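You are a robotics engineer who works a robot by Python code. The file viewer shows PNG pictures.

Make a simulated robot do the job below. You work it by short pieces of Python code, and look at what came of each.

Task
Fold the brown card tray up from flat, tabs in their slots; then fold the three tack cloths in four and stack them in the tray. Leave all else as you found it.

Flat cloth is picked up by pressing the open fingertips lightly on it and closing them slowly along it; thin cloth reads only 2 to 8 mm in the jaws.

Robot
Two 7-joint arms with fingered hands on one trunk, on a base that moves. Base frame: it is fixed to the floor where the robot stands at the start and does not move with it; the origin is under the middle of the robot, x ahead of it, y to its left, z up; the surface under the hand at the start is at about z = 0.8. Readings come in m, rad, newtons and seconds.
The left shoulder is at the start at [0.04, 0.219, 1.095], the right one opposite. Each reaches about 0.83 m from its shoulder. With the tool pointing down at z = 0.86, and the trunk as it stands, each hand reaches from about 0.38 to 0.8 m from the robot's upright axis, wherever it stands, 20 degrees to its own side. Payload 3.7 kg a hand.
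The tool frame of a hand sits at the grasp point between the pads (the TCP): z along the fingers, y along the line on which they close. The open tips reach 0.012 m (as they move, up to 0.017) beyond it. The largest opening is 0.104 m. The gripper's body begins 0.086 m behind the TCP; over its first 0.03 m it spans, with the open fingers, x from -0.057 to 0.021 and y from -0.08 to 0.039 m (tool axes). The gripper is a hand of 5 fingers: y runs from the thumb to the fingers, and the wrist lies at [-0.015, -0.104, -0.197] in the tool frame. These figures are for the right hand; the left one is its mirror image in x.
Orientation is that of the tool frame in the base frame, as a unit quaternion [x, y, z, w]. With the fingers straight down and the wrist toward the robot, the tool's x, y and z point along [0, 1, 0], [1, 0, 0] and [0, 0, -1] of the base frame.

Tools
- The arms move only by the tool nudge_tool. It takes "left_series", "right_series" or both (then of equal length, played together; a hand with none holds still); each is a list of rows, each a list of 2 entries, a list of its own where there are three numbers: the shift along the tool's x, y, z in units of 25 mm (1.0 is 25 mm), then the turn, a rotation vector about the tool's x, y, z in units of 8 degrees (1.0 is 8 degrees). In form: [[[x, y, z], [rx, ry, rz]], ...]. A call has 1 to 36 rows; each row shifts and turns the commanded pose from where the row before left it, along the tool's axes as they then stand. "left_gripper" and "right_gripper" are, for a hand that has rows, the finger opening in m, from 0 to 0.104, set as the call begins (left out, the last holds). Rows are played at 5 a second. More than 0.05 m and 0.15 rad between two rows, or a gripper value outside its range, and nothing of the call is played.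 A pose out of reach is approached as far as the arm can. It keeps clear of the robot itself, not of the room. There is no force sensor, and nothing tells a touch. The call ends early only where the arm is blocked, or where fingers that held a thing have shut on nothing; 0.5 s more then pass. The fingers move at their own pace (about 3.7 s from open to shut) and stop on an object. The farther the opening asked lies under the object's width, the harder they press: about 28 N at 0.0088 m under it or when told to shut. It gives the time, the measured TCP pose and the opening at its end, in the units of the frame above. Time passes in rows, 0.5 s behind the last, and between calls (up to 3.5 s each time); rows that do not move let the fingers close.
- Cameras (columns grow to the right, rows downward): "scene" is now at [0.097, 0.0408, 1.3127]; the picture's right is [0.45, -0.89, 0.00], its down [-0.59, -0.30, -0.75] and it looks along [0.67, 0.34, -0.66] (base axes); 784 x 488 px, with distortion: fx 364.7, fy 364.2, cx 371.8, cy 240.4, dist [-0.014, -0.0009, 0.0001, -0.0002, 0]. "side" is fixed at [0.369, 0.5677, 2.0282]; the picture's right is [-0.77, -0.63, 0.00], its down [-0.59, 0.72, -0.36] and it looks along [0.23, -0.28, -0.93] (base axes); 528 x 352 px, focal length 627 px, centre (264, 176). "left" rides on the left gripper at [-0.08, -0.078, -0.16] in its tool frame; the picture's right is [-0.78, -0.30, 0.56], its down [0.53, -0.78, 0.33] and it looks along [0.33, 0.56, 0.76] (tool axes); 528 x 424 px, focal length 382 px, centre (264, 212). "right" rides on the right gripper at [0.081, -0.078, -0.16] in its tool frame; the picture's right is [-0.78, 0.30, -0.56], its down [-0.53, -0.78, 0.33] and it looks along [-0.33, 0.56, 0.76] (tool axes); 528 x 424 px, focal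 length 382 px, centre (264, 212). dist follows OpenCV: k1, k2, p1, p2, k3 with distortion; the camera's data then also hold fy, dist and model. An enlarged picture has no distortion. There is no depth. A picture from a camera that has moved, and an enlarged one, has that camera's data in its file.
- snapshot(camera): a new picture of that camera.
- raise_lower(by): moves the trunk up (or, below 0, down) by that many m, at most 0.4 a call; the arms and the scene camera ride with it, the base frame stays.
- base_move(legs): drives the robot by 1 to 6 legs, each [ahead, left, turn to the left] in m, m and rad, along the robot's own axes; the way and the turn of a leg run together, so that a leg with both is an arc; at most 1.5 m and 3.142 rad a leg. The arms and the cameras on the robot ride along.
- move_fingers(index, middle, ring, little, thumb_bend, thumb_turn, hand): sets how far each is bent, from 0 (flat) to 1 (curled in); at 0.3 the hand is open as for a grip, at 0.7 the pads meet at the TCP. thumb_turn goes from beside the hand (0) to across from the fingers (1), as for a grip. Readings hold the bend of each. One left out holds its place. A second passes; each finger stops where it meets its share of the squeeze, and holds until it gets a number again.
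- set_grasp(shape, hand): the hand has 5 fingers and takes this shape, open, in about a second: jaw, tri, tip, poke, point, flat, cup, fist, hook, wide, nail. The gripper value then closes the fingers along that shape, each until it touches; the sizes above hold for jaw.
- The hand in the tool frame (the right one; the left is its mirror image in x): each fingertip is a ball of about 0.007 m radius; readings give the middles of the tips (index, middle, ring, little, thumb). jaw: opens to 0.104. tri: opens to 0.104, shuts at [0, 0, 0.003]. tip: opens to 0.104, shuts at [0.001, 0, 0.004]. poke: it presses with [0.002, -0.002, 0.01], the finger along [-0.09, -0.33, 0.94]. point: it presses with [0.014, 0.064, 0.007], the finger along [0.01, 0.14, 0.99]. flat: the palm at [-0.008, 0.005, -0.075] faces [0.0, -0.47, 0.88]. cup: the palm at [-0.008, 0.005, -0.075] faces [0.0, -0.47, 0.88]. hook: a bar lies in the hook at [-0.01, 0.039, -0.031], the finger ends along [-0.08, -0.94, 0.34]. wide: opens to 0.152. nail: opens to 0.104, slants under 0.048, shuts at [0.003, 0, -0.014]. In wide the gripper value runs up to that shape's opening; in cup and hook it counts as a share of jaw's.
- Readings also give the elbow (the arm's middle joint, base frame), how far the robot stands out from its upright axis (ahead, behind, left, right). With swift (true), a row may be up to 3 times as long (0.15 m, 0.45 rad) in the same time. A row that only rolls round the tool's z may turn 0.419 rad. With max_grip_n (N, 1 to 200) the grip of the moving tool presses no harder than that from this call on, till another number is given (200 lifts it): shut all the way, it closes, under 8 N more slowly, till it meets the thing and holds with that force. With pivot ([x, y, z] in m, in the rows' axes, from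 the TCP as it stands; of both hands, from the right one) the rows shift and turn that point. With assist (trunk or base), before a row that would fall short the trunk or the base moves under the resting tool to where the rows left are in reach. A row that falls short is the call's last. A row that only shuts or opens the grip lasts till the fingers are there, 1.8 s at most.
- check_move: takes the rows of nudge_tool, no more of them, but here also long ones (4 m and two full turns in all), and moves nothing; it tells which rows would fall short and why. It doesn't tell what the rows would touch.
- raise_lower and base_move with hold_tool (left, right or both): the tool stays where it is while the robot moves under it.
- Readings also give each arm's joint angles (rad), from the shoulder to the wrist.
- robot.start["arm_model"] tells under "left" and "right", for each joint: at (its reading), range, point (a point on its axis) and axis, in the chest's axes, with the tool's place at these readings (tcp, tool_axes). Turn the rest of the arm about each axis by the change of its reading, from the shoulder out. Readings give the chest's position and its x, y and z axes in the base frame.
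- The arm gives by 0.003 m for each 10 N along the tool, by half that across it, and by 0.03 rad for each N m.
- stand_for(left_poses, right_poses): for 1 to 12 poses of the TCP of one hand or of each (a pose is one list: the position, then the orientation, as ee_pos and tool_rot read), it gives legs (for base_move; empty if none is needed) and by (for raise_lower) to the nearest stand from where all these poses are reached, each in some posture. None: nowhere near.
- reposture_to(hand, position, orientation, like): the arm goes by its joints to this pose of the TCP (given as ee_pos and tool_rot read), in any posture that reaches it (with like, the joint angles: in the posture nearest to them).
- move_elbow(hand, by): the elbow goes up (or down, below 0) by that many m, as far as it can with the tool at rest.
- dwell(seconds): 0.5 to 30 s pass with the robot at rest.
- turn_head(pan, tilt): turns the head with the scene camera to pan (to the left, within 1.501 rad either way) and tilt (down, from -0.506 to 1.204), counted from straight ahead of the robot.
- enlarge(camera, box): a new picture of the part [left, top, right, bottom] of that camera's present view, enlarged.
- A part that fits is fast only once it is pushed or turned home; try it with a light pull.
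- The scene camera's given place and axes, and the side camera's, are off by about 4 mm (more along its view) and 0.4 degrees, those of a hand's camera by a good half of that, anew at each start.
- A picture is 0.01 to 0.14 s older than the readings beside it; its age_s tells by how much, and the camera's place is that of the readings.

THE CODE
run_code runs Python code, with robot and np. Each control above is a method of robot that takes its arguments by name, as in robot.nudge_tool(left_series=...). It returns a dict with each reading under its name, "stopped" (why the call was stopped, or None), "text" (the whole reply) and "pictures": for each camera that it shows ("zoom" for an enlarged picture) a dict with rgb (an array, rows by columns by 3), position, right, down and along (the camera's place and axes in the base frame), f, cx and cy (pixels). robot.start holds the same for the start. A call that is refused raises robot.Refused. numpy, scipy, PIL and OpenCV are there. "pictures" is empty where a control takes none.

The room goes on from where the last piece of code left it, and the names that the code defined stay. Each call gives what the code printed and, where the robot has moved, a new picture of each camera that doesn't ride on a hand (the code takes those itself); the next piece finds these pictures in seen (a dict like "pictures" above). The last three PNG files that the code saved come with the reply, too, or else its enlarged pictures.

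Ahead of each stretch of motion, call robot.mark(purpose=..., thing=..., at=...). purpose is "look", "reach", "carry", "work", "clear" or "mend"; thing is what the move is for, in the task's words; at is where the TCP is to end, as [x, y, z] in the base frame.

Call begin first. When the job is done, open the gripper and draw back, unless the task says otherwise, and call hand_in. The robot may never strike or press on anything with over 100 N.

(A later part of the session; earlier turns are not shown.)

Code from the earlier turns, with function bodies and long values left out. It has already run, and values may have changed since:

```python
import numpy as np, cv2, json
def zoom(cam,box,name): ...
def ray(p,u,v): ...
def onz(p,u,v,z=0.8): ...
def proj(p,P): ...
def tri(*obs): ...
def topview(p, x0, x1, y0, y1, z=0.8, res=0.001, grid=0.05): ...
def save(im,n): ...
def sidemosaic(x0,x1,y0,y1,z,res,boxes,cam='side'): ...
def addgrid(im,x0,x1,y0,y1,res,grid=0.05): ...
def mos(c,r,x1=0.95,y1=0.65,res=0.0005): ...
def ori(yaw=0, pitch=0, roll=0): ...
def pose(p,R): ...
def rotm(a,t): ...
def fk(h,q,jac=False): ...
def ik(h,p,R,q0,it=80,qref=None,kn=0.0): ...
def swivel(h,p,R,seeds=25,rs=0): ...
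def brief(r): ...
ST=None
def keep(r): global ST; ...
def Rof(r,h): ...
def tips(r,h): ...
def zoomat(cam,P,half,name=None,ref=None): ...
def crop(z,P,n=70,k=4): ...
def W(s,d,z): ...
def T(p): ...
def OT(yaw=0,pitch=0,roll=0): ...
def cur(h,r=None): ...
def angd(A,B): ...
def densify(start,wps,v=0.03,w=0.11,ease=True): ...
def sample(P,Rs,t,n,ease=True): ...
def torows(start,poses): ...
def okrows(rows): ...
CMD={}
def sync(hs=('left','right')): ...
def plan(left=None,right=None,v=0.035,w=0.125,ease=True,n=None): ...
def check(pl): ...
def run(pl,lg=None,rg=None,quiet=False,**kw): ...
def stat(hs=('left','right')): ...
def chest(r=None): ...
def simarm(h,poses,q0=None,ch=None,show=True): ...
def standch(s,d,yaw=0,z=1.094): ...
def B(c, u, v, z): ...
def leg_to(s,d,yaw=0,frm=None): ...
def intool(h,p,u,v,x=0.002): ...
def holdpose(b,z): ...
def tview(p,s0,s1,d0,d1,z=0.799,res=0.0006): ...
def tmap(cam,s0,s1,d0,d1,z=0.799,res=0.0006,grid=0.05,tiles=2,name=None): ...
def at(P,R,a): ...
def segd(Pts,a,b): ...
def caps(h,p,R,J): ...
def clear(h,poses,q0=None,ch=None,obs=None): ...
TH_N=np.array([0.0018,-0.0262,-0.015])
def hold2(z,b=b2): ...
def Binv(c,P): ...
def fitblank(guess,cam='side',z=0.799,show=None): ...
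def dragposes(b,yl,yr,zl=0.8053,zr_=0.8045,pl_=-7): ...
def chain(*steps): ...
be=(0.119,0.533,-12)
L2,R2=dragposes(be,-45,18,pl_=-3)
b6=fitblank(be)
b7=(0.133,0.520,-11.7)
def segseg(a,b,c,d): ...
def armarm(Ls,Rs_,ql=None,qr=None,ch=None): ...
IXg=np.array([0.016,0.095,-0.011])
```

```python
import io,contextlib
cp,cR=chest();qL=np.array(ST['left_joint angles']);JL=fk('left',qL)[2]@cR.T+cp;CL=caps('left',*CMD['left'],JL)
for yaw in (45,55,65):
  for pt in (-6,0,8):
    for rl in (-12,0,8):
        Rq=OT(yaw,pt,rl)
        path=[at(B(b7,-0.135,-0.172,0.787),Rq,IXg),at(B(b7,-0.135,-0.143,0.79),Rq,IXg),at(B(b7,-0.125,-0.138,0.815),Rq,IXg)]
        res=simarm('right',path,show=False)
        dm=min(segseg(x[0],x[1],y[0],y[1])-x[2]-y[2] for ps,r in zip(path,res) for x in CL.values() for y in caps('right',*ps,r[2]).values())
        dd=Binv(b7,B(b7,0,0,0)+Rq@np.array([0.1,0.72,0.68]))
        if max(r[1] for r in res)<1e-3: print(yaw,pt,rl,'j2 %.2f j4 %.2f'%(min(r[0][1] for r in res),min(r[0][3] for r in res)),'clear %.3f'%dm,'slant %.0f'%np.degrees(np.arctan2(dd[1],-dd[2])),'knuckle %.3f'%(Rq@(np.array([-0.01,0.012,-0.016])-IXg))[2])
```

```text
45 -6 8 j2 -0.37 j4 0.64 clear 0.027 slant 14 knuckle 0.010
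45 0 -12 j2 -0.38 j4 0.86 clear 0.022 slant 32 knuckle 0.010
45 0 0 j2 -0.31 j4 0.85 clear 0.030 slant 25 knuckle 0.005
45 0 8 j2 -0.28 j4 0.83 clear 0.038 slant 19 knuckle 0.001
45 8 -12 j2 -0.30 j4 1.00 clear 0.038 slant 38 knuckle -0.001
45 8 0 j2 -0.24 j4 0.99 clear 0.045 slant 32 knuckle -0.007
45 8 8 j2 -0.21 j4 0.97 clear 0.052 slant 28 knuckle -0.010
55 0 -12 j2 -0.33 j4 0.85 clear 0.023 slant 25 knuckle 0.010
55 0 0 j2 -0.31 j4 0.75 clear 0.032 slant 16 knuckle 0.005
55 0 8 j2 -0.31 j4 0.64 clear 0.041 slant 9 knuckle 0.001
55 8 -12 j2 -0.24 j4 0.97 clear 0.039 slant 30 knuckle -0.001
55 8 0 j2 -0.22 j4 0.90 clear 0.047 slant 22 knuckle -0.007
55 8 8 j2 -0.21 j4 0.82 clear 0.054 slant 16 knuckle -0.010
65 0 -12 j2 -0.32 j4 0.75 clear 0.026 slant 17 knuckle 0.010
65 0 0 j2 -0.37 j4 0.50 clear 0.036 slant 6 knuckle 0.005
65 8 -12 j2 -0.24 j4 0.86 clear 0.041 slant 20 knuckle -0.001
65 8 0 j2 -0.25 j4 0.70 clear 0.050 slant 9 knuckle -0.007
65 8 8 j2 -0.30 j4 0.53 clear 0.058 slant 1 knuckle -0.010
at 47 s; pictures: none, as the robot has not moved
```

```python
TH_L=TH_N*[-1,1,1]
RL=OT(-48,28);RR=OT(b7[2]+14,20)
Lw=[at(B(b7,-0.152,-0.176,0.83),RL,TH_L),at(B(b7,-0.15,-0.172,0.786),RL,TH_L),at(B(b7,-0.129,-0.141,0.786),RL,TH_L),at(B(b7,-0.127,-0.137,0.816),RL,TH_L)]
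Rw=[at(B(b7,0.03,-0.165,0.835),RR,TH_N),at(B(b7,0.03,-0.164,0.812),RR,TH_N)]
l_up=(B(b7,-0.135,-0.12,0.862),OT(-47,14,3));r_up=(B(b7,0.02,-0.14,0.855),OT(b7[2]+17,13))
pl=plan(left=[(CMD['left'][0]+[-0.008,0,0.018],CMD['left'][1]),l_up],right=[(CMD['right'][0]+[0,0,0.02],CMD['right'][1]),r_up],v=0.025)
clear('left',pl['left']+Lw);clear('right',pl['right']+Rw);armarm(pl['left']+Lw,pl['right']+Rw)
check({'left':[l_up]+Lw,'right':[r_up]+Rw+Rw[-1:]*2})
robot.mark(purpose='mend',thing='brown card tray',at=list(Lw[2][0]))
run(pl)
keep(robot.set_grasp(shape='nail',hand='left'));keep(robot.set_grasp(shape='nail',hand='right'))
pl=plan(left=Lw[:1],right=Rw[:1],n=7)
run(pl,lg=0.036,rg=0.036)
print(ST['left_fingertips'],ST['right_fingertips'])
b8=fitblank(b6)
tmap('left',-0.15,0.25,0.28,0.68,z=0.805,name='b.png',res=0.0006)
tmap('right',-0.1,0.3,0.28,0.68,z=0.803,name='c.png',res=0.0006);
```

```text
left board clearance {'upper': 0.446, 'fore': 0.44, 'wrist': 0.442, 'palm': 0.429, 'fing': 0.411, 'cam': 0.385} lowest elbow 0.89 max err 0.0000 limit margin 0.76
right board clearance {'upper': 0.086, 'fore': 0.092, 'wrist': 0.226, 'palm': 0.226, 'fing': 0.247, 'cam': 0.284} lowest elbow 1.01 max err 0.0001 limit margin 0.18
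arm-arm [(('fore', 'cam'), (0.048, 0)), (('cam', 'cam'), (0.052, 4)), (('cam', 'palm'), (0.063, 0)), (('upper', 'cam'), (0.069, 0))]
rows 5 every row is in reach
left fingertips at the last pose, as now bent (base frame): [[0.555, 0.622, 0.834], [0.567, 0.634, 0.834], [0.577, 0.647, 0.838], [0.582, 0.662, 0.851], [0.5, 0.68, 0.792]]
right fingertips at the last pose, as now bent (base frame): [[0.548, 0.544, 0.829], [0.467, 0.508, 0.859], [0.465, 0.493, 0.864], [0.464, 0.481, 0.867], [0.508, 0.541, 0.844]]
t 49.1 chest z 1.0948
left T [-0.0236  0.4301  0.8636] err mm [-0.1  0.3  1.6] rot err [ 0.2 -0.1 -0.2] gap 0.0757 bend [0.41, 0.42, 0.41, 0.41, 0.41, 0.99] elb [-0.147  0.051  0.945] 
    q [0.782, 0.784, -0.377, 1.335, 1.428, -1.208, -0.756]
right T [0.1241 0.3787 0.8552] err mm [-0.1 -0.2  0.2] rot err [0.2 0.1 0.1] gap 0.096 bend [0.29, 1.0, 1.0, 1.0, 0.99, 0.87] elb [0.444 0.179 1.041] 
    q [1.398, -0.15, -1.593, 1.304, 0.536, -1.382, 1.471]
t 53.0 chest z 1.0948
left T [-0.0293  0.4009  0.8301] err mm [1.  0.8 1. ] rot err [ 0.1 -0.  -0.1] gap 0.0353 bend [0.67, 0.93, 0.95, 0.96, 0.47, 1.0] elb [-0.15  -0.001  0.904] 
    q [0.483, 0.787, -0.154, 1.367, 1.693, -1.08, -1.011]
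right T [0.1294 0.3818 0.8306] err mm [-0.1 -0.4  0.7] rot err [-0.1  0.2  0.2] gap 0.0353 bend [0.68, 0.93, 0.95, 0.96, 0.47, 1.0] elb [0.443 0.172 1.012] 
    q [1.302, -0.155, -1.632, 1.319, 0.321, -1.421, 1.573]
[[-0.0019, 0.0255, -0.0142], [0.0092, -0.0042, -0.0468], [0.0252, -0.007, -0.0553], [0.0376, -0.0093, -0.0611], [-0.0017, -0.0259, -0.015]] [[0.0012, 0.0254, -0.014], [-0.0091, -0.0039, -0.0469], [-0.0253, -0.0073, -0.0546], [-0.0358, -0.0083, -0.0623], [0.0026, -0.025, -0.0144]]
slots 3 pose [  0.1219   0.5251 -11.3428] res 0.000160962964817251
at 53 s; pictures: scene, side, b.png, c.png
```

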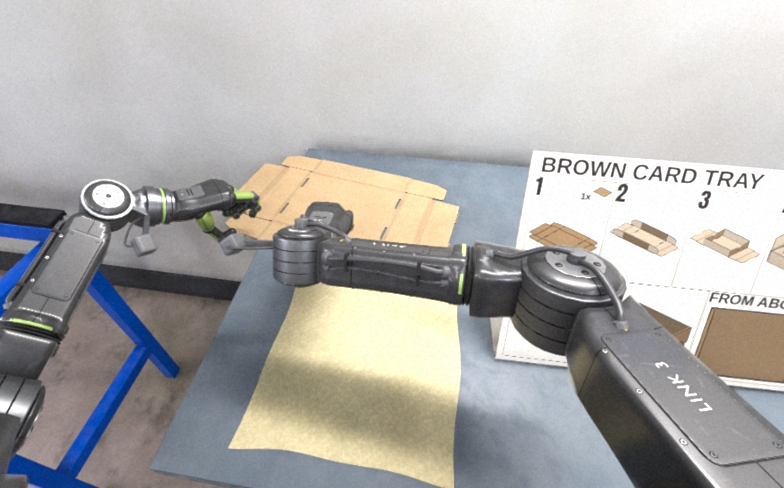

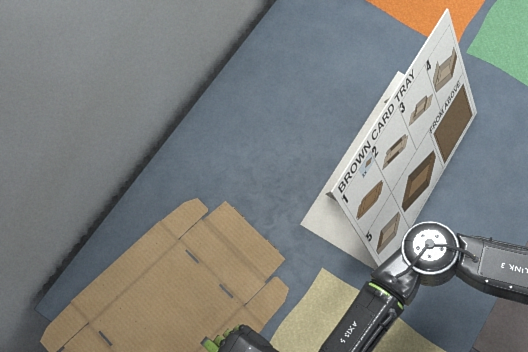

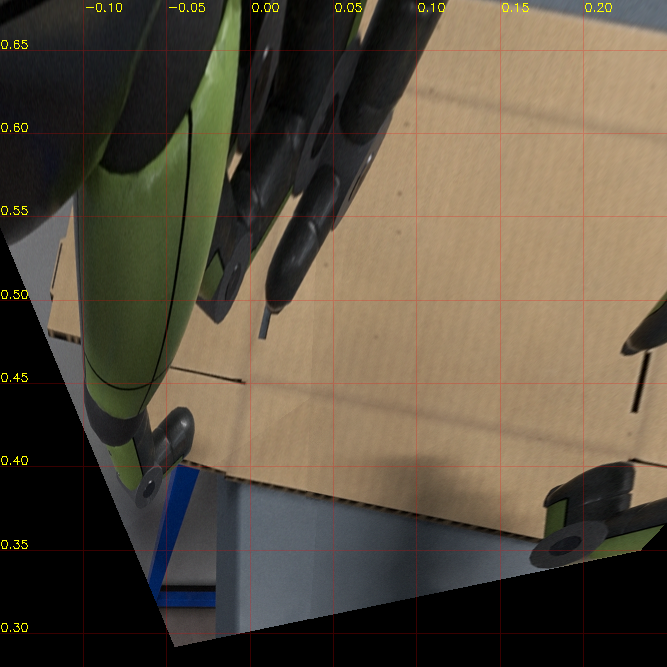

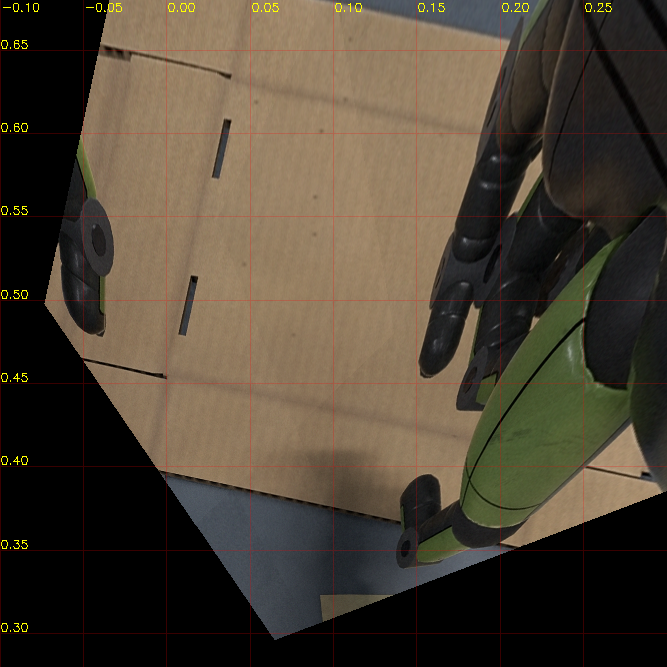

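```python
robot.mark(purpose='work',thing='brown card tray',at=list(Lw[3][0]))
pl=chain(dict(left=[Lw[1]+(0.015,),Lw[2]+(0.01,),Lw[3]+(0.007,)],right=[Rw[1]]))
run(pl)
print(ST['left_fingertips'][4],ST['right_fingertips'][4],Binv(b7,tips(ST,'right')[4]))
def both(name='a.png',k=1):
    P={c:robot.snapshot(camera=c)['pictures'][c] for c in ('left','right')}
    im=np.hstack([P[c]['rgb'] for c in P]); save(cv2.resize(im,None,fx=k,fy=k,interpolation=cv2.INTER_CUBIC) if k!=1 else im,name); return P
PH=both('a.png',1.4)
zl=zoomat('left',tips(ST,'right')[4],70,'b.png')
zr=zoomat('right',tips(ST,'right')[4],70,'c.png')
```

```text
t 56.0 chest z 1.0935
left T [0.0032 0.4338 0.8162] err mm [1.1 0.6 1.1] rot err [ 0.1 -0.  -0.1] gap 0.036 bend [0.67, 0.93, 0.95, 0.96, 0.46, 1.0] elb [-0.128  0.03   0.9  ] 
    q [0.592, 0.696, -0.251, 1.269, 1.632, -1.038, -1.016]
right T [0.1294 0.3821 0.8074] err mm [-0.3 -1.1  0.5] rot err [-0.1  0.2  0.2] gap 0.0358 bend [0.67, 0.93, 0.95, 0.96, 0.47, 1.0] elb [0.441 0.165 0.988] 
    q [1.223, -0.159, -1.604, 1.286, 0.239, -1.401, 1.548]
[-0.0017, -0.0259, -0.015] [0.0016, -0.0258, -0.0152] [ 0.0301 -0.1647  0.813 ]
at 56 s; pictures: scene, side, a.png, b.png, c.png
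```

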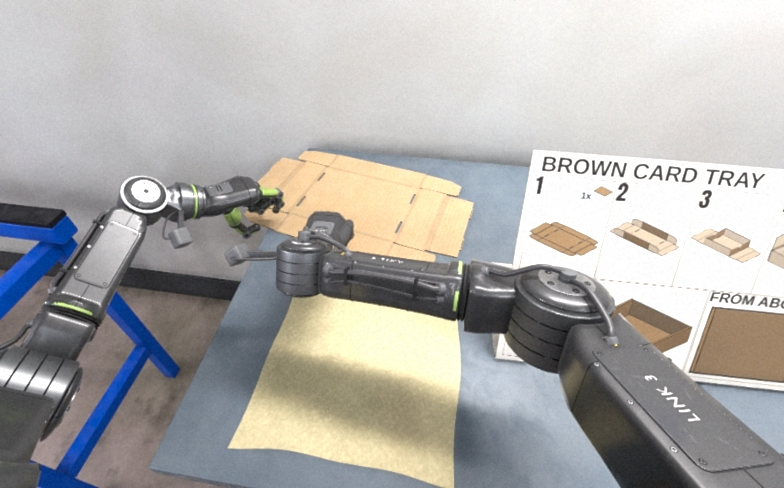

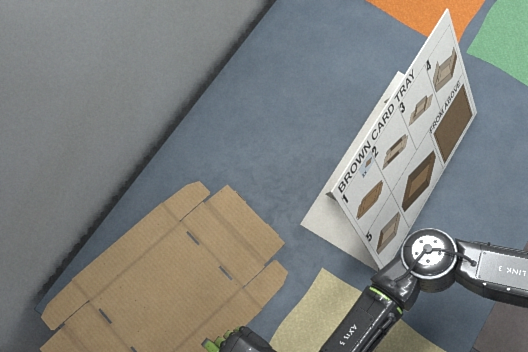

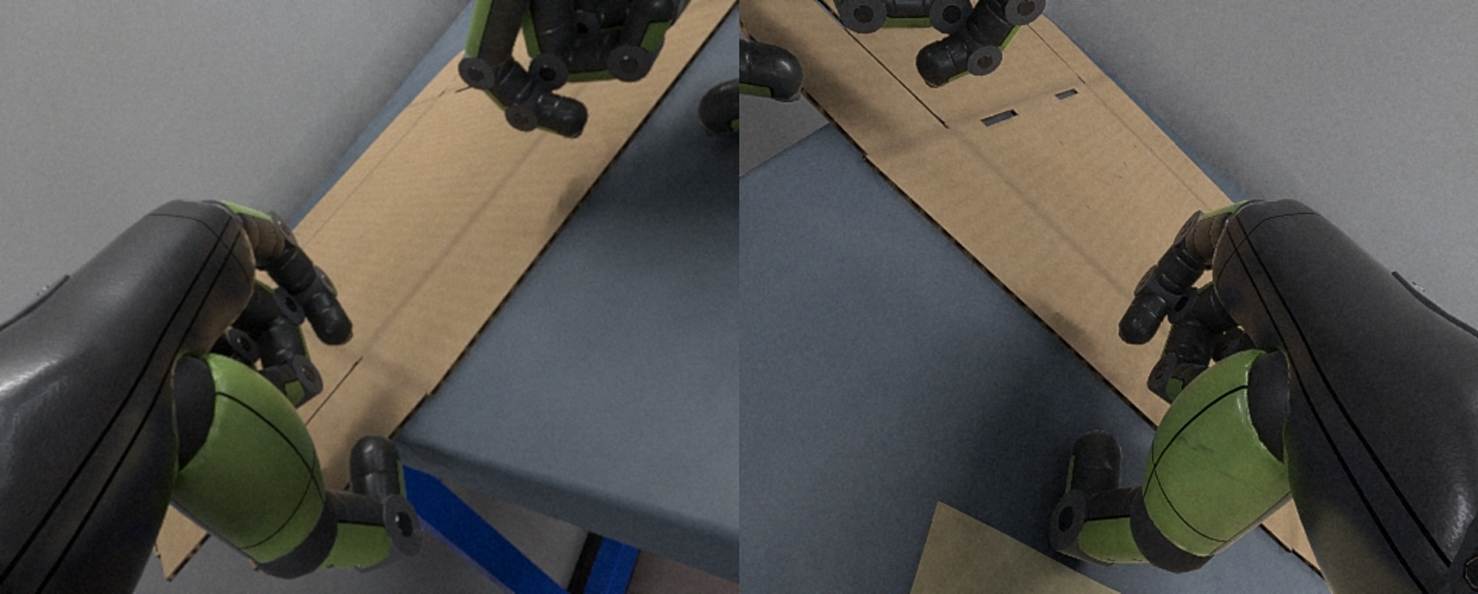

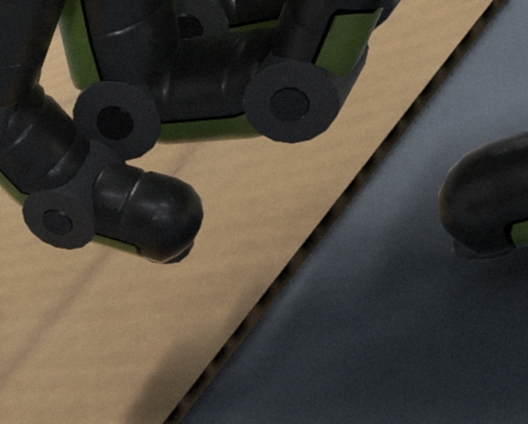

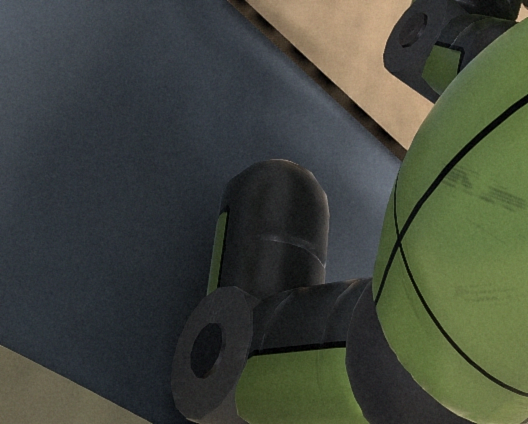

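```python
def totool(h,P): p,R=cur(h); return R.T@(P-p)
X,e=tri((zl,290,103),(zr,413,28));print('mid DIP pin',totool('right',X),e)
X,e=tri((zl,487,197),(zr,275,212));print('thumb',totool('right',X),e)
for nm,u,v,x in [('mid PIP pin',115,122,0.0),('mid DIP pin',290,103,0.0),('idx DIP pin',57,221,0.009),('idx tip',163,215,0.001),('idx nail tip',192,256,0.001),('idx nail root',150,257,0.001),('thumb nail tip',454,247,0.002),('thumb nail root',505,256,0.002),('thumb',487,197,0.002)]:
    print(nm,intool('right',zl,u,v,x))
b9=fitblank((0.14,0.55,-15))
tmap('side',-0.1,0.5,0.28,0.8,name='a.png',res=0.0007)
tmap('left',-0.15,0.25,0.28,0.68,z=0.805,name='b.png',res=0.0006)
tmap('right',-0.1,0.3,0.28,0.68,z=0.803,name='c.png',res=0.0006);
```

```text
mid DIP pin [-0.0007  0.0013 -0.036 ] [0.0, 0.0]
thumb [ 0.002  -0.0262 -0.0186] [0.0001, 0.0001]
mid PIP pin [-0.      0.0293 -0.0364]
mid DIP pin [ 0.      0.001  -0.0364]
idx DIP pin [ 0.009   0.0392 -0.0235]
idx tip [ 0.001   0.0234 -0.0181]
idx nail tip [ 0.001   0.0194 -0.0091]
idx nail root [ 0.001   0.0271 -0.0093]
thumb nail tip [ 0.002  -0.0221 -0.0097]
thumb nail root [ 0.002  -0.029  -0.0077]
thumb [ 0.002  -0.0263 -0.0186]
slots 3 pose [  0.1526   0.549  -12.8523] res 0.00019380617585808974
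at 56 s; pictures: a.png, b.png, c.png
```

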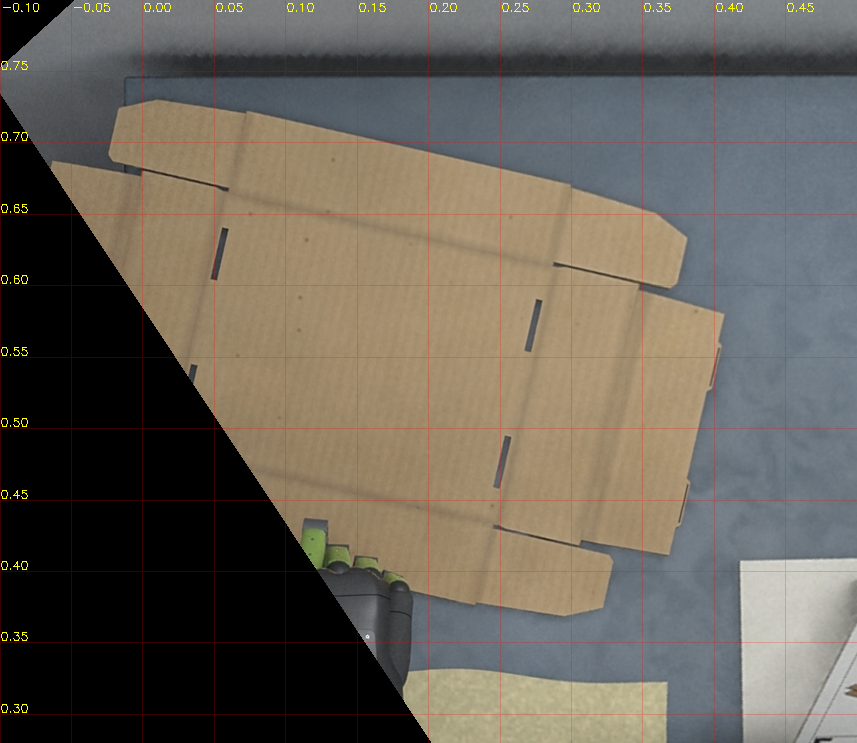

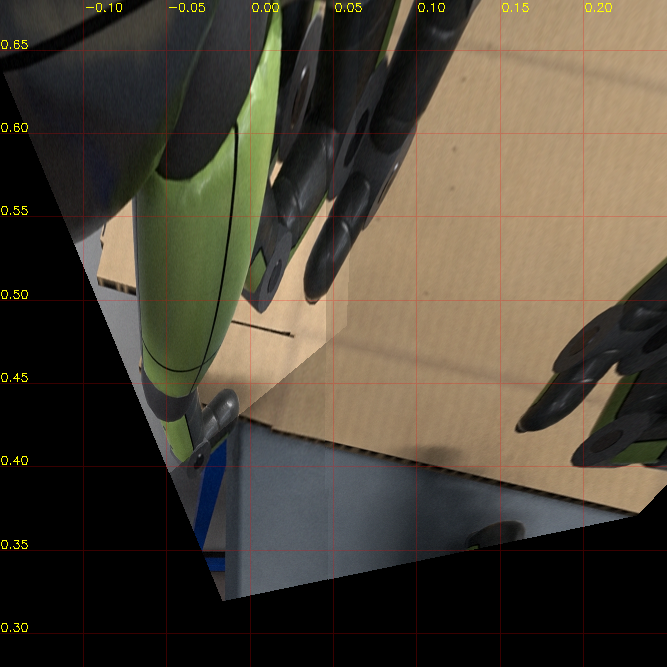

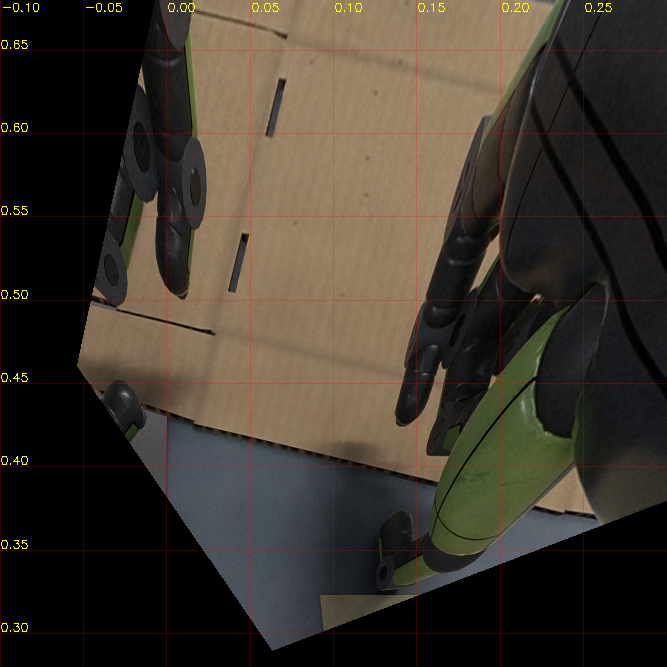

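```python
P0=tips(ST,'left')[4];s_,d_,_=T(P0);print(s_,d_)
RL2=OT(-48,39)
pl=chain(dict(left=[at(W(s_-0.002,d_-0.002,0.7855),RL,TH_L)],v=0.012),dict(left=[at(W(s_-0.034,d_-0.027,0.7855),RL,TH_L)],v=0.011),dict(left=[at(W(s_-0.034,d_-0.027,0.7875),RL2,TH_L)],w=0.07))
clear('left',pl['left'])
robot.mark(purpose='mend',thing='brown card tray',at=list(pl['left'][-1][0]))
run(pl)
b9=fitblank((0.125,0.525,-12))
PH=both('a.png',1.4)
tmap('right',-0.1,0.3,0.28,0.68,z=0.803,name='c.png',res=0.0006);
```

```text
-0.017952933795840783 0.4125242930289299
left board clearance {'upper': 0.488, 'fore': 0.511, 'wrist': 0.485, 'palm': 0.43, 'fing': 0.412, 'cam': 0.446} lowest elbow 0.87 max err 0.0000 limit margin 0.93
t 59.0 chest z 1.0935
left T [-0.0305  0.4075  0.7934] err mm [0.5 0.7 1.1] rot err [-0.  -0.2  0.2] gap 0.0359 bend [0.66, 0.93, 0.95, 0.96, 0.47, 1.0] elb [-0.123 -0.007  0.873] 
    q [0.407, 0.665, -0.037, 1.206, 1.861, -1.07, -1.328]
slots 3 pose [  0.1209   0.5288 -11.8371] res 0.00015707602047712946
at 59 s; pictures: scene, side, a.png, c.png
```

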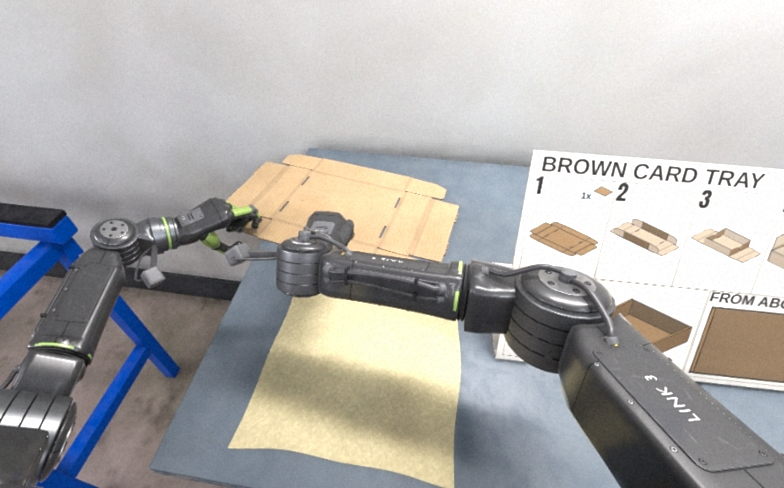

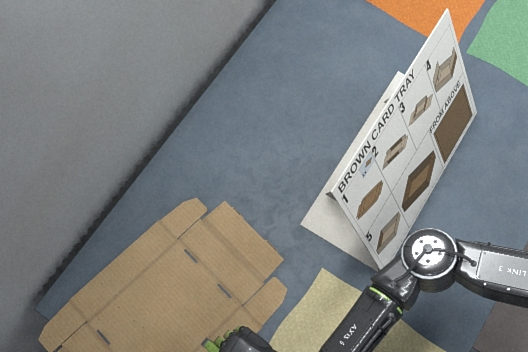

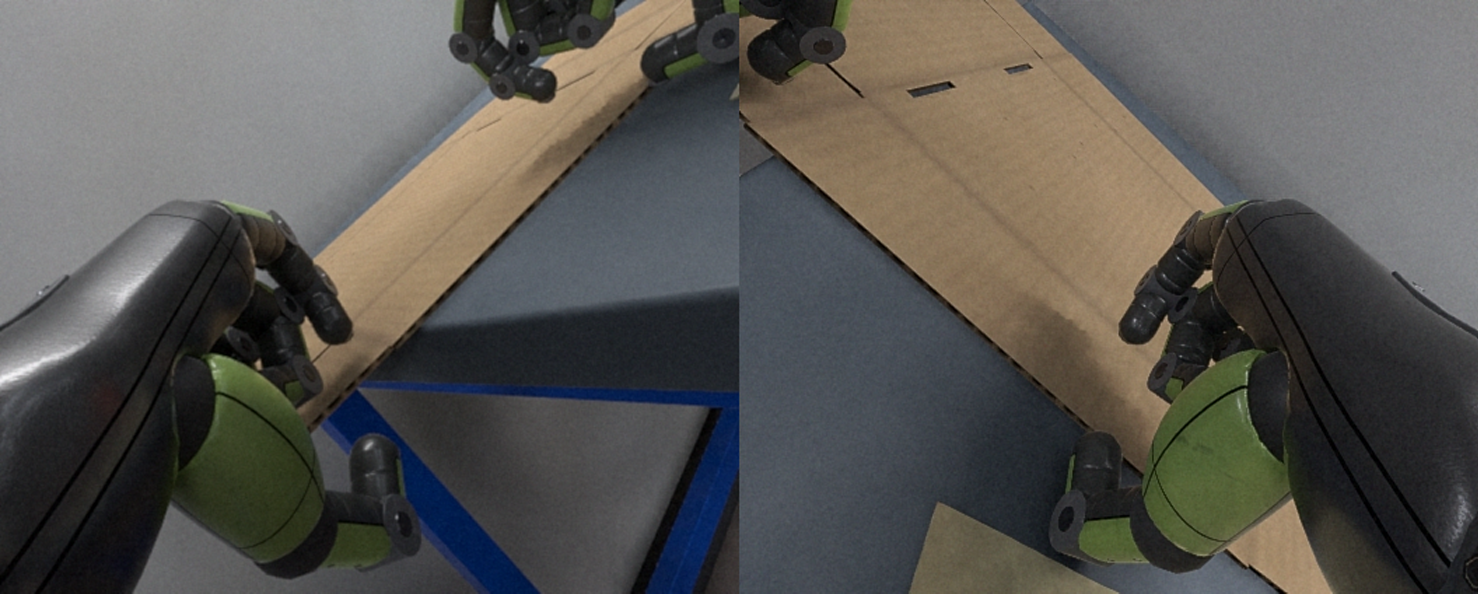

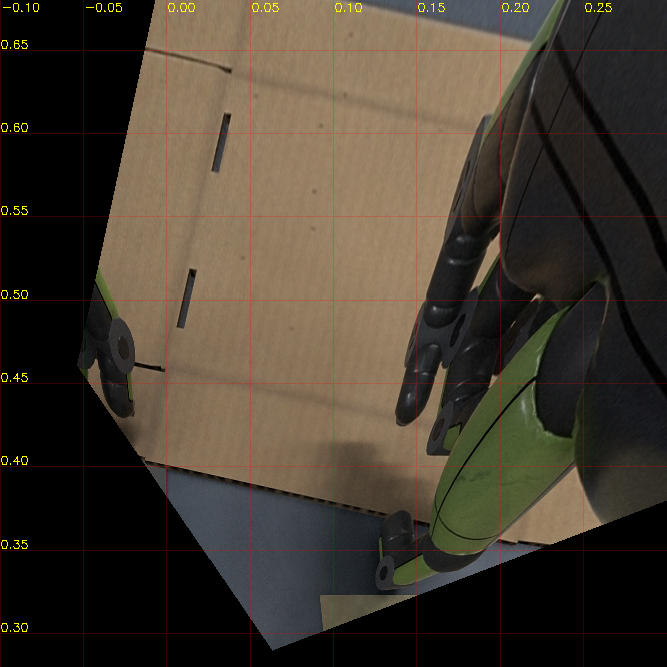

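```python
b7=(0.1305,0.523,-11.8)
Lw=[at(B(b7,-0.127,-0.141,0.7875),RL2,TH_L)+(0.012,),at(B(b7,-0.126,-0.137,0.816),RL2,TH_L)+(0.007,)]
robot.mark(purpose='work',thing='brown card tray',at=list(Lw[1][0]))
run(plan(left=Lw))
print(ST['left_fingertips'][4])
PH=both('a.png',1.4)
zl=zoomat('left',tips(ST,'right')[4],60,'b.png')
zr=zoomat('right',tips(ST,'right')[4],70,'c.png')
```

```text
t 61.1 chest z 1.0935
left T [0.0009 0.437  0.822 ] err mm [0.8 1.1 1.2] rot err [ 0.  -0.   0.2] gap 0.0359 bend [0.66, 0.93, 0.95, 0.96, 0.46, 1.0] elb [-0.112  0.02   0.88 ] 
    q [0.515, 0.63, -0.108, 1.22, 1.78, -1.03, -1.218]
[-0.0017, -0.0259, -0.015]
at 61 s; pictures: scene, side, a.png, b.png, c.png
```

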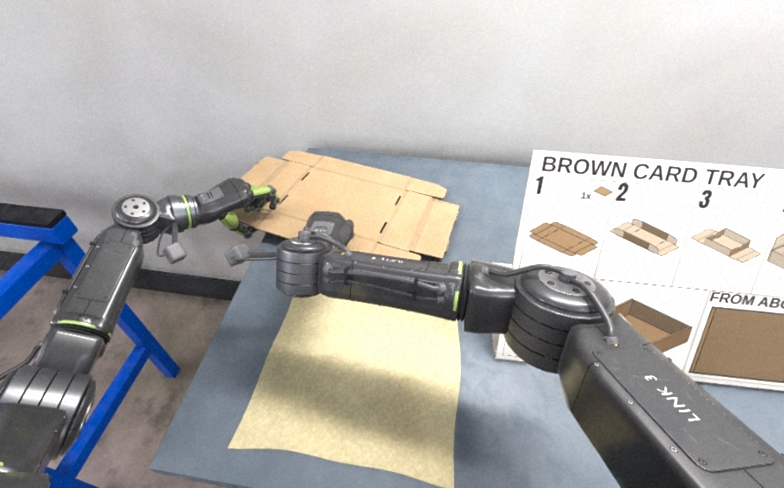

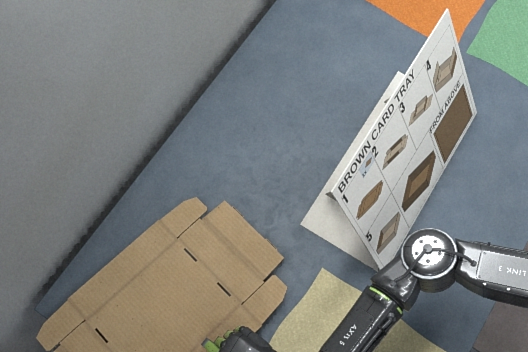

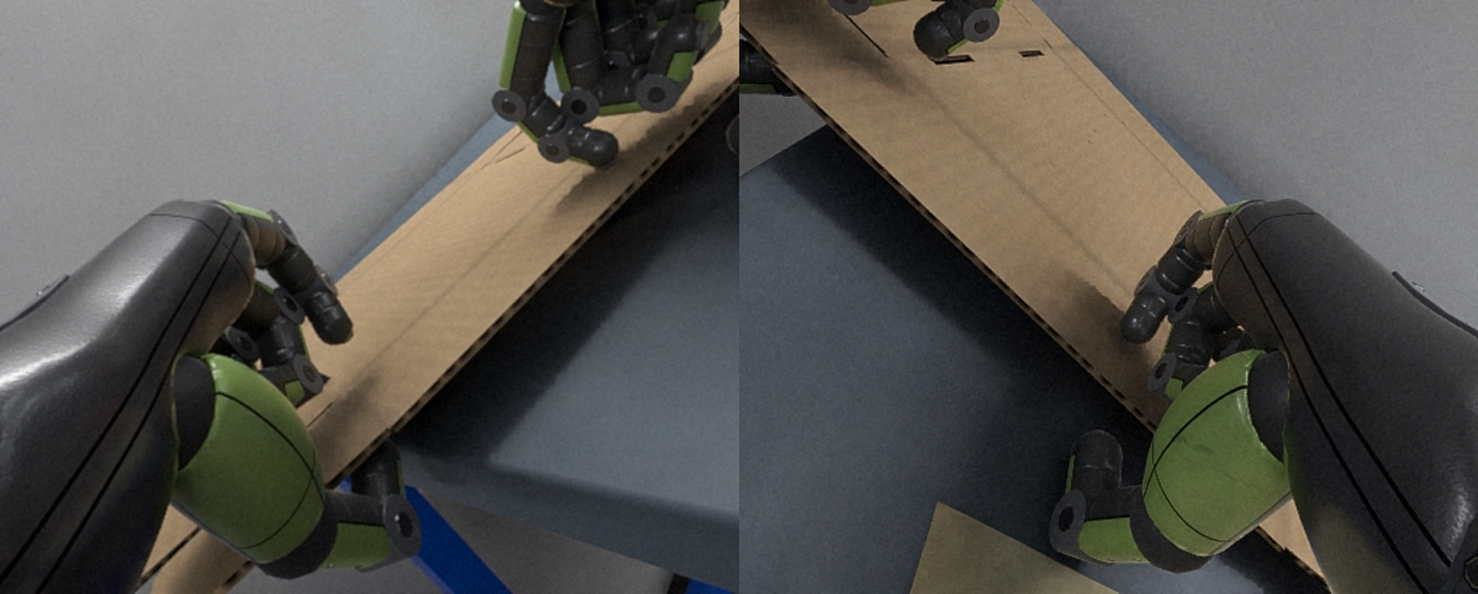

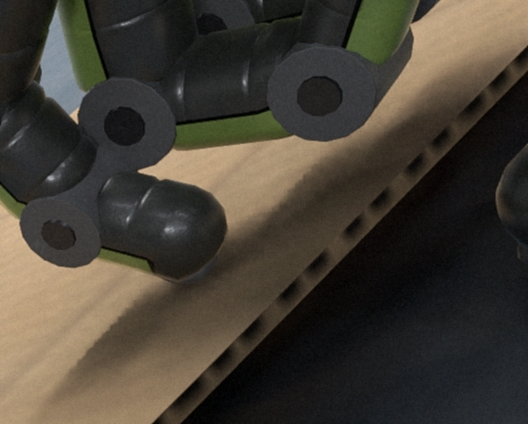

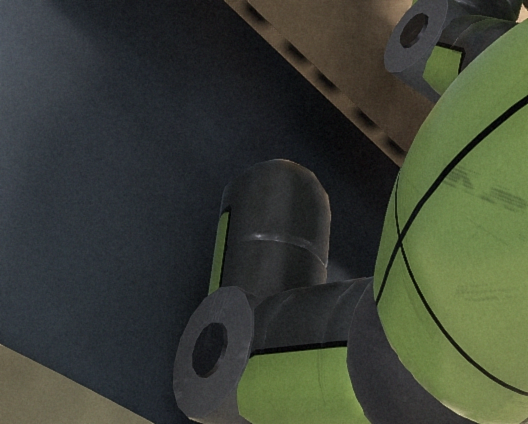

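```python
def onplane(p,u,v,b,axis,val):
    o,d=ray(p,u,v);a=Binv(b,o);c=Binv(b,o+d)-a;return a+c*(val-a[axis])/c[axis]
k=1.4
R_=PH['right'];L_=PH['left']
for v in (-0.148,-0.151):
    print(v,[onplane(zr,u,w,b7,1,v) for u,w in [(238,0),(403,152)]],[onplane(zl,u,w,b7,1,v) for u,w in [(152,422),(526,47)]])
print('notch',Binv(b7,tri((L_,390/k,431/k),(R_,(778-739)/k,65/k))[0]))
print('D',Binv(b7,tri((L_,333/k,403/k),(R_,(887-739)/k,56/k))[0]))
print(Binv(b7,tips(ST,'right')[[0,4]]))
tmap('side',-0.1,0.5,0.28,0.8,name='a.png',res=0.0007);
```

```text
-0.148 [array([ 0.0111, -0.148 ,  0.8236]), array([ 0.0464, -0.148 ,  0.8229])] [array([-0.0229, -0.148 ,  0.8258]), array([ 0.0718, -0.148 ,  0.8228])]
-0.151 [array([ 0.0104, -0.151 ,  0.8261]), array([ 0.0449, -0.151 ,  0.8253])] [array([-0.0254, -0.151 ,  0.8273]), array([ 0.0673, -0.151 ,  0.8244])]
notch [-0.1179 -0.1391  0.8232]
D [-0.1193 -0.0814  0.8205]
[[ 0.0218 -0.1198  0.8292]
 [ 0.0334 -0.167   0.813 ]]
at 61 s; pictures: a.png
```

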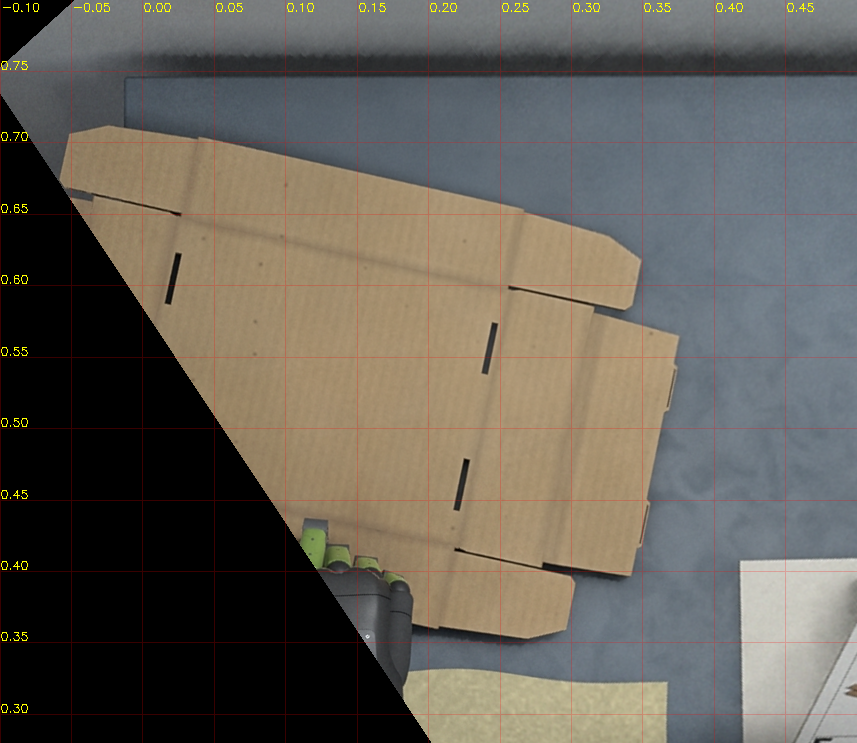

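```python
RR2=OT(b7[2]+14,32)
pl=chain(dict(right=[at(B(b7,0.04,-0.163,0.8145),RR2,TH_N)],w=0.09),dict(left=[at(B(b7,-0.126,-0.136,0.826),RL2,TH_L)],v=0.005),dict(right=[at(B(b7,0.042,-0.133,0.8145),RR2,TH_N)],v=0.01))
clear('right',pl['right']);armarm(pl['left'],pl['right'])
robot.mark(purpose='work',thing='brown card tray',at=list(pl['right'][-1][0]))
run(pl)
print(ST['right_fingertips'][4])
PH=both('a.png',1.4)
zr=zoomat('right',tips(ST,'right')[4],70,'c.png')
def hold3(z): 
    R=OT(-65,0.5,14); return at(B(b7,-0.005,0.02,z),R,[-0.0006,0.058,0.002])
arc=[at(B(b7,0.042,-0.0925-0.043*np.cos(a)-0.0095*np.sin(a),0.803+0.043*np.sin(a)-0.0095*np.cos(a)),OT(b7[2]+12,32-12*a/1.9),TH_N) for a in np.radians([35,60,85,110])]
Lp=[at(B(b7,-0.14,-0.17,0.812),RL2,TH_L),(B(b7,-0.14,-0.13,0.875),OT(-50,25)),(B(b7,-0.08,-0.04,0.87),OT(-62,5,12)),hold3(0.806)]
clear('left',Lp);simarm('left',Lp);armarm(Lp,[CMD['right']]);armarm([Lp[-1]],arc);clear('right',arc)
check({'left':Lp+Lp[-1:]*4,'right':[CMD['right']]*4+arc})
```

```text
right board clearance {'upper': 0.075, 'fore': 0.077, 'wrist': 0.21, 'palm': 0.212, 'fing': 0.238, 'cam': 0.266} lowest elbow 0.98 max err 0.0000 limit margin 0.24
arm-arm [(('cam', 'cam'), (0.079, 0)), (('fing', 'fing'), (0.08, 0)), (('fing', 'palm'), (0.102, 0)), (('palm', 'fing'), (0.117, 0))]
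t 64.0 chest z 1.0947
left T [0.0005 0.4376 0.832 ] err mm [0.3 0.7 1.2] rot err [ 0.  -0.   0.2] gap 0.036 bend [0.66, 0.93, 0.95, 0.96, 0.46, 1.0] elb [-0.115  0.022  0.884] 
    q [0.525, 0.639, -0.11, 1.232, 1.775, -1.033, -1.194]
right T [0.1447 0.4143 0.817 ] err mm [-0.3 -0.2  1.3] rot err [ 0.1  0.1 -0.1] gap 0.0361 bend [0.67, 0.93, 0.95, 0.96, 0.46, 1.0] elb [0.454 0.156 0.962] 
    q [1.133, -0.117, -1.58, 1.281, -0.073, -1.36, 1.581]
[0.0016, -0.0258, -0.0152]
left board clearance {'upper': 0.415, 'fore': 0.386, 'wrist': 0.377, 'palm': 0.354, 'fing': 0.352, 'cam': 0.345} lowest elbow 0.88 max err 0.0000 limit margin 0.73
left 0 err 0.0000 q [ 0.41  0.68 -0.04  1.28  1.84 -1.06 -1.25] elb [-0.13 -0.01  0.88] wr [-0.18  0.28  0.9 ] reach 0.514
left 1 err 0.0000 q [ 0.71  0.8  -0.26  1.26  1.67 -1.19 -0.96] elb [-0.15  0.04  0.94] wr [-0.18  0.32  1.01] reach 0.517
left 2 err 0.0000 q [ 1.13  0.52 -0.63  0.96  1.32 -1.27 -1.03] elb [-0.08  0.14  0.99] wr [-0.05  0.42  1.06] reach 0.560
left 3 err 0.0000 q [ 1.13  0.39 -0.7   0.77  1.25 -1.16 -1.14] elb [-0.04  0.15  0.98] wr [-0.01  0.44  1.  ] reach 0.581
arm-arm [(('fing', 'fing'), (0.039, 3)), (('palm', 'fing'), (0.043, 3)), (('fore', 'cam'), (0.051, 3)), (('cam', 'palm'), (0.06, 3))]
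arm-arm [(('fing', 'fing'), (0.006, 3)), (('cam', 'cam'), (0.01, 3)), (('palm', 'fing'), (0.016, 3)), (('fore', 'cam'), (0.024, 2))]
right board clearance {'upper': 0.074, 'fore': 0.078, 'wrist': 0.204, 'palm': 0.211, 'fing': 0.241, 'cam': 0.259} lowest elbow 0.97 max err 0.0000 limit margin 0.23
rows 8 every row is in reach
left fingertips at the last pose, as now bent (base frame): [[0.63, 0.563, 0.823], [0.618, 0.59, 0.857], [0.628, 0.599, 0.869], [0.635, 0.606, 0.877], [0.604, 0.607, 0.823]]
right fingertips at the last pose, as now bent (base frame): [[0.588, 0.508, 0.864], [0.551, 0.493, 0.885], [0.547, 0.476, 0.892], [0.545, 0.465, 0.897], [0.54, 0.503, 0.848]]
at 64 s; pictures: scene, side, a.png, c.png
```

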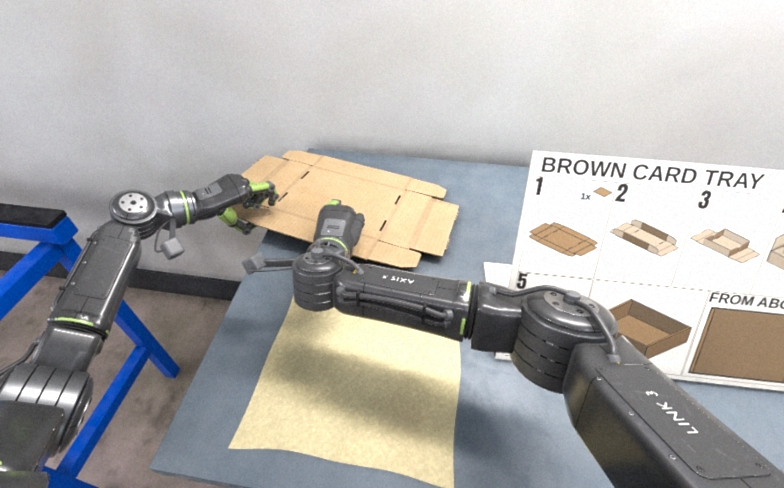

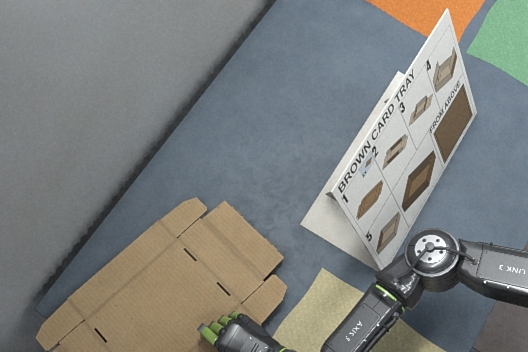

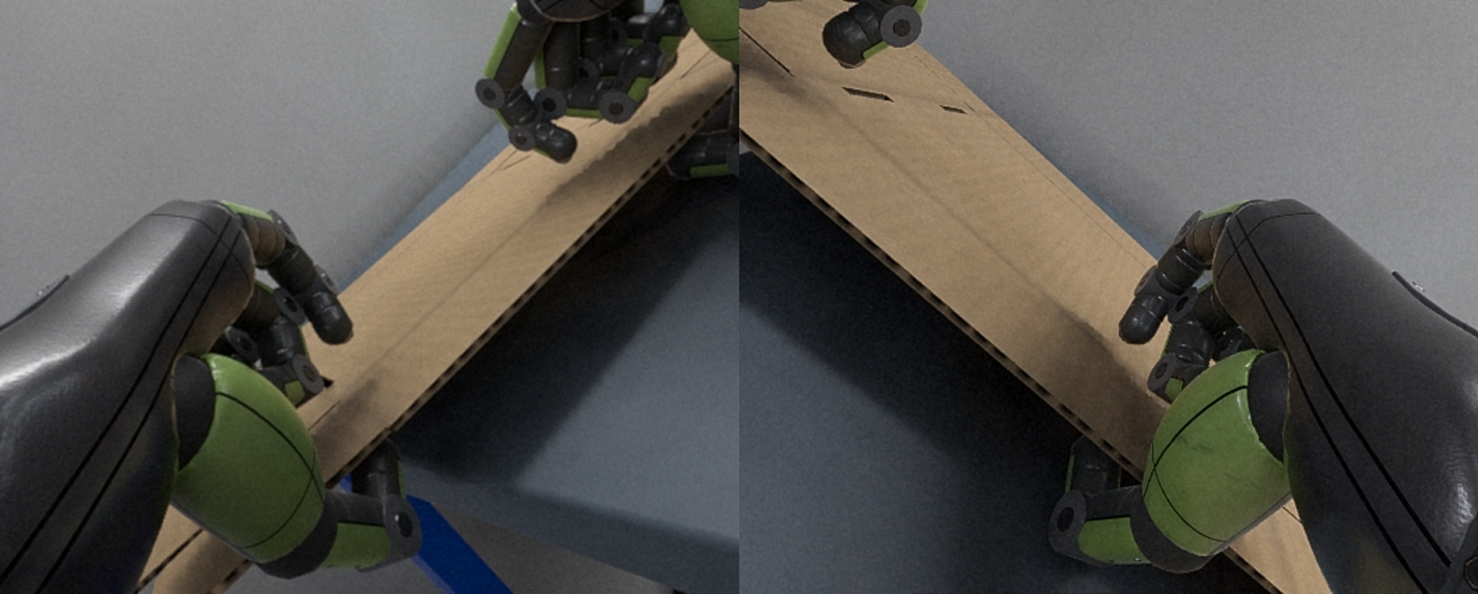

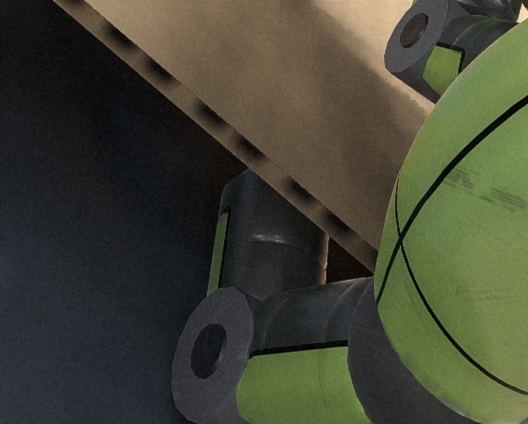

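```python
def hold3(z): 
    R=OT(-65,0.5,14); return at(B(b7,-0.012,0.022,z),R,[-0.0006,0.058,0.002])
robot.mark(purpose='clear',thing='brown card tray',at=list(at(B(b7,-0.14,-0.175,0.812),RL2,TH_L)[0]))
pl=chain(dict(right=[at(B(b7,0.047,-0.126,0.8145),RR2,TH_N)],v=0.006),dict(left=[at(B(b7,-0.127,-0.138,0.8095),RL2,TH_L)+(0.008,),at(B(b7,-0.138,-0.166,0.810),RL2,TH_L)+(0.014,),at(B(b7,-0.145,-0.174,0.845),RL2,TH_L)+(0.02,)]))
run(pl,quiet=True)
robot.mark(purpose='reach',thing='brown card tray',at=list(hold3(0.806)[0]))
pl=plan(left=[(B(b7,-0.125,-0.11,0.882),OT(-54,20,5)),hold3(0.845)],n=12)
run(pl,lg=0.104)
print(ST['left_fingertips'],Binv(b7,tips(ST,'left')))
PH=both('a.png',1.4)
b9=fitblank((0.125,0.525,-12),z=0.808,show='b.png')
```

```text
t 69.4 chest z 1.0944
left T [0.0717 0.5237 0.848 ] err mm [1.2 1.1 1.4] rot err [-0.2 -0.1  0. ] gap 0.0986 bend [0.31, 0.93, 0.95, 0.96, 0.3, 0.97] elb [-0.038  0.157  0.998] 
    q [1.185, 0.393, -0.668, 0.787, 1.223, -1.236, -1.107]
[[-0.0005, 0.0576, 0.0012], [0.0092, -0.0042, -0.0468], [0.0252, -0.007, -0.0553], [0.0376, -0.0093, -0.0611], [-0.0006, -0.059, 0.0025]] [[-0.0114  0.023   0.8475]
 [-0.0601 -0.0161  0.8956]
 [-0.0705 -0.007   0.9077]
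 [-0.0788  0.0001  0.9162]
 [-0.105  -0.0465  0.8447]]
slots 3 pose [  0.1219   0.532  -11.1693] res 0.0008530395812723635
at 69 s; pictures: scene, side, a.png, b.png
```

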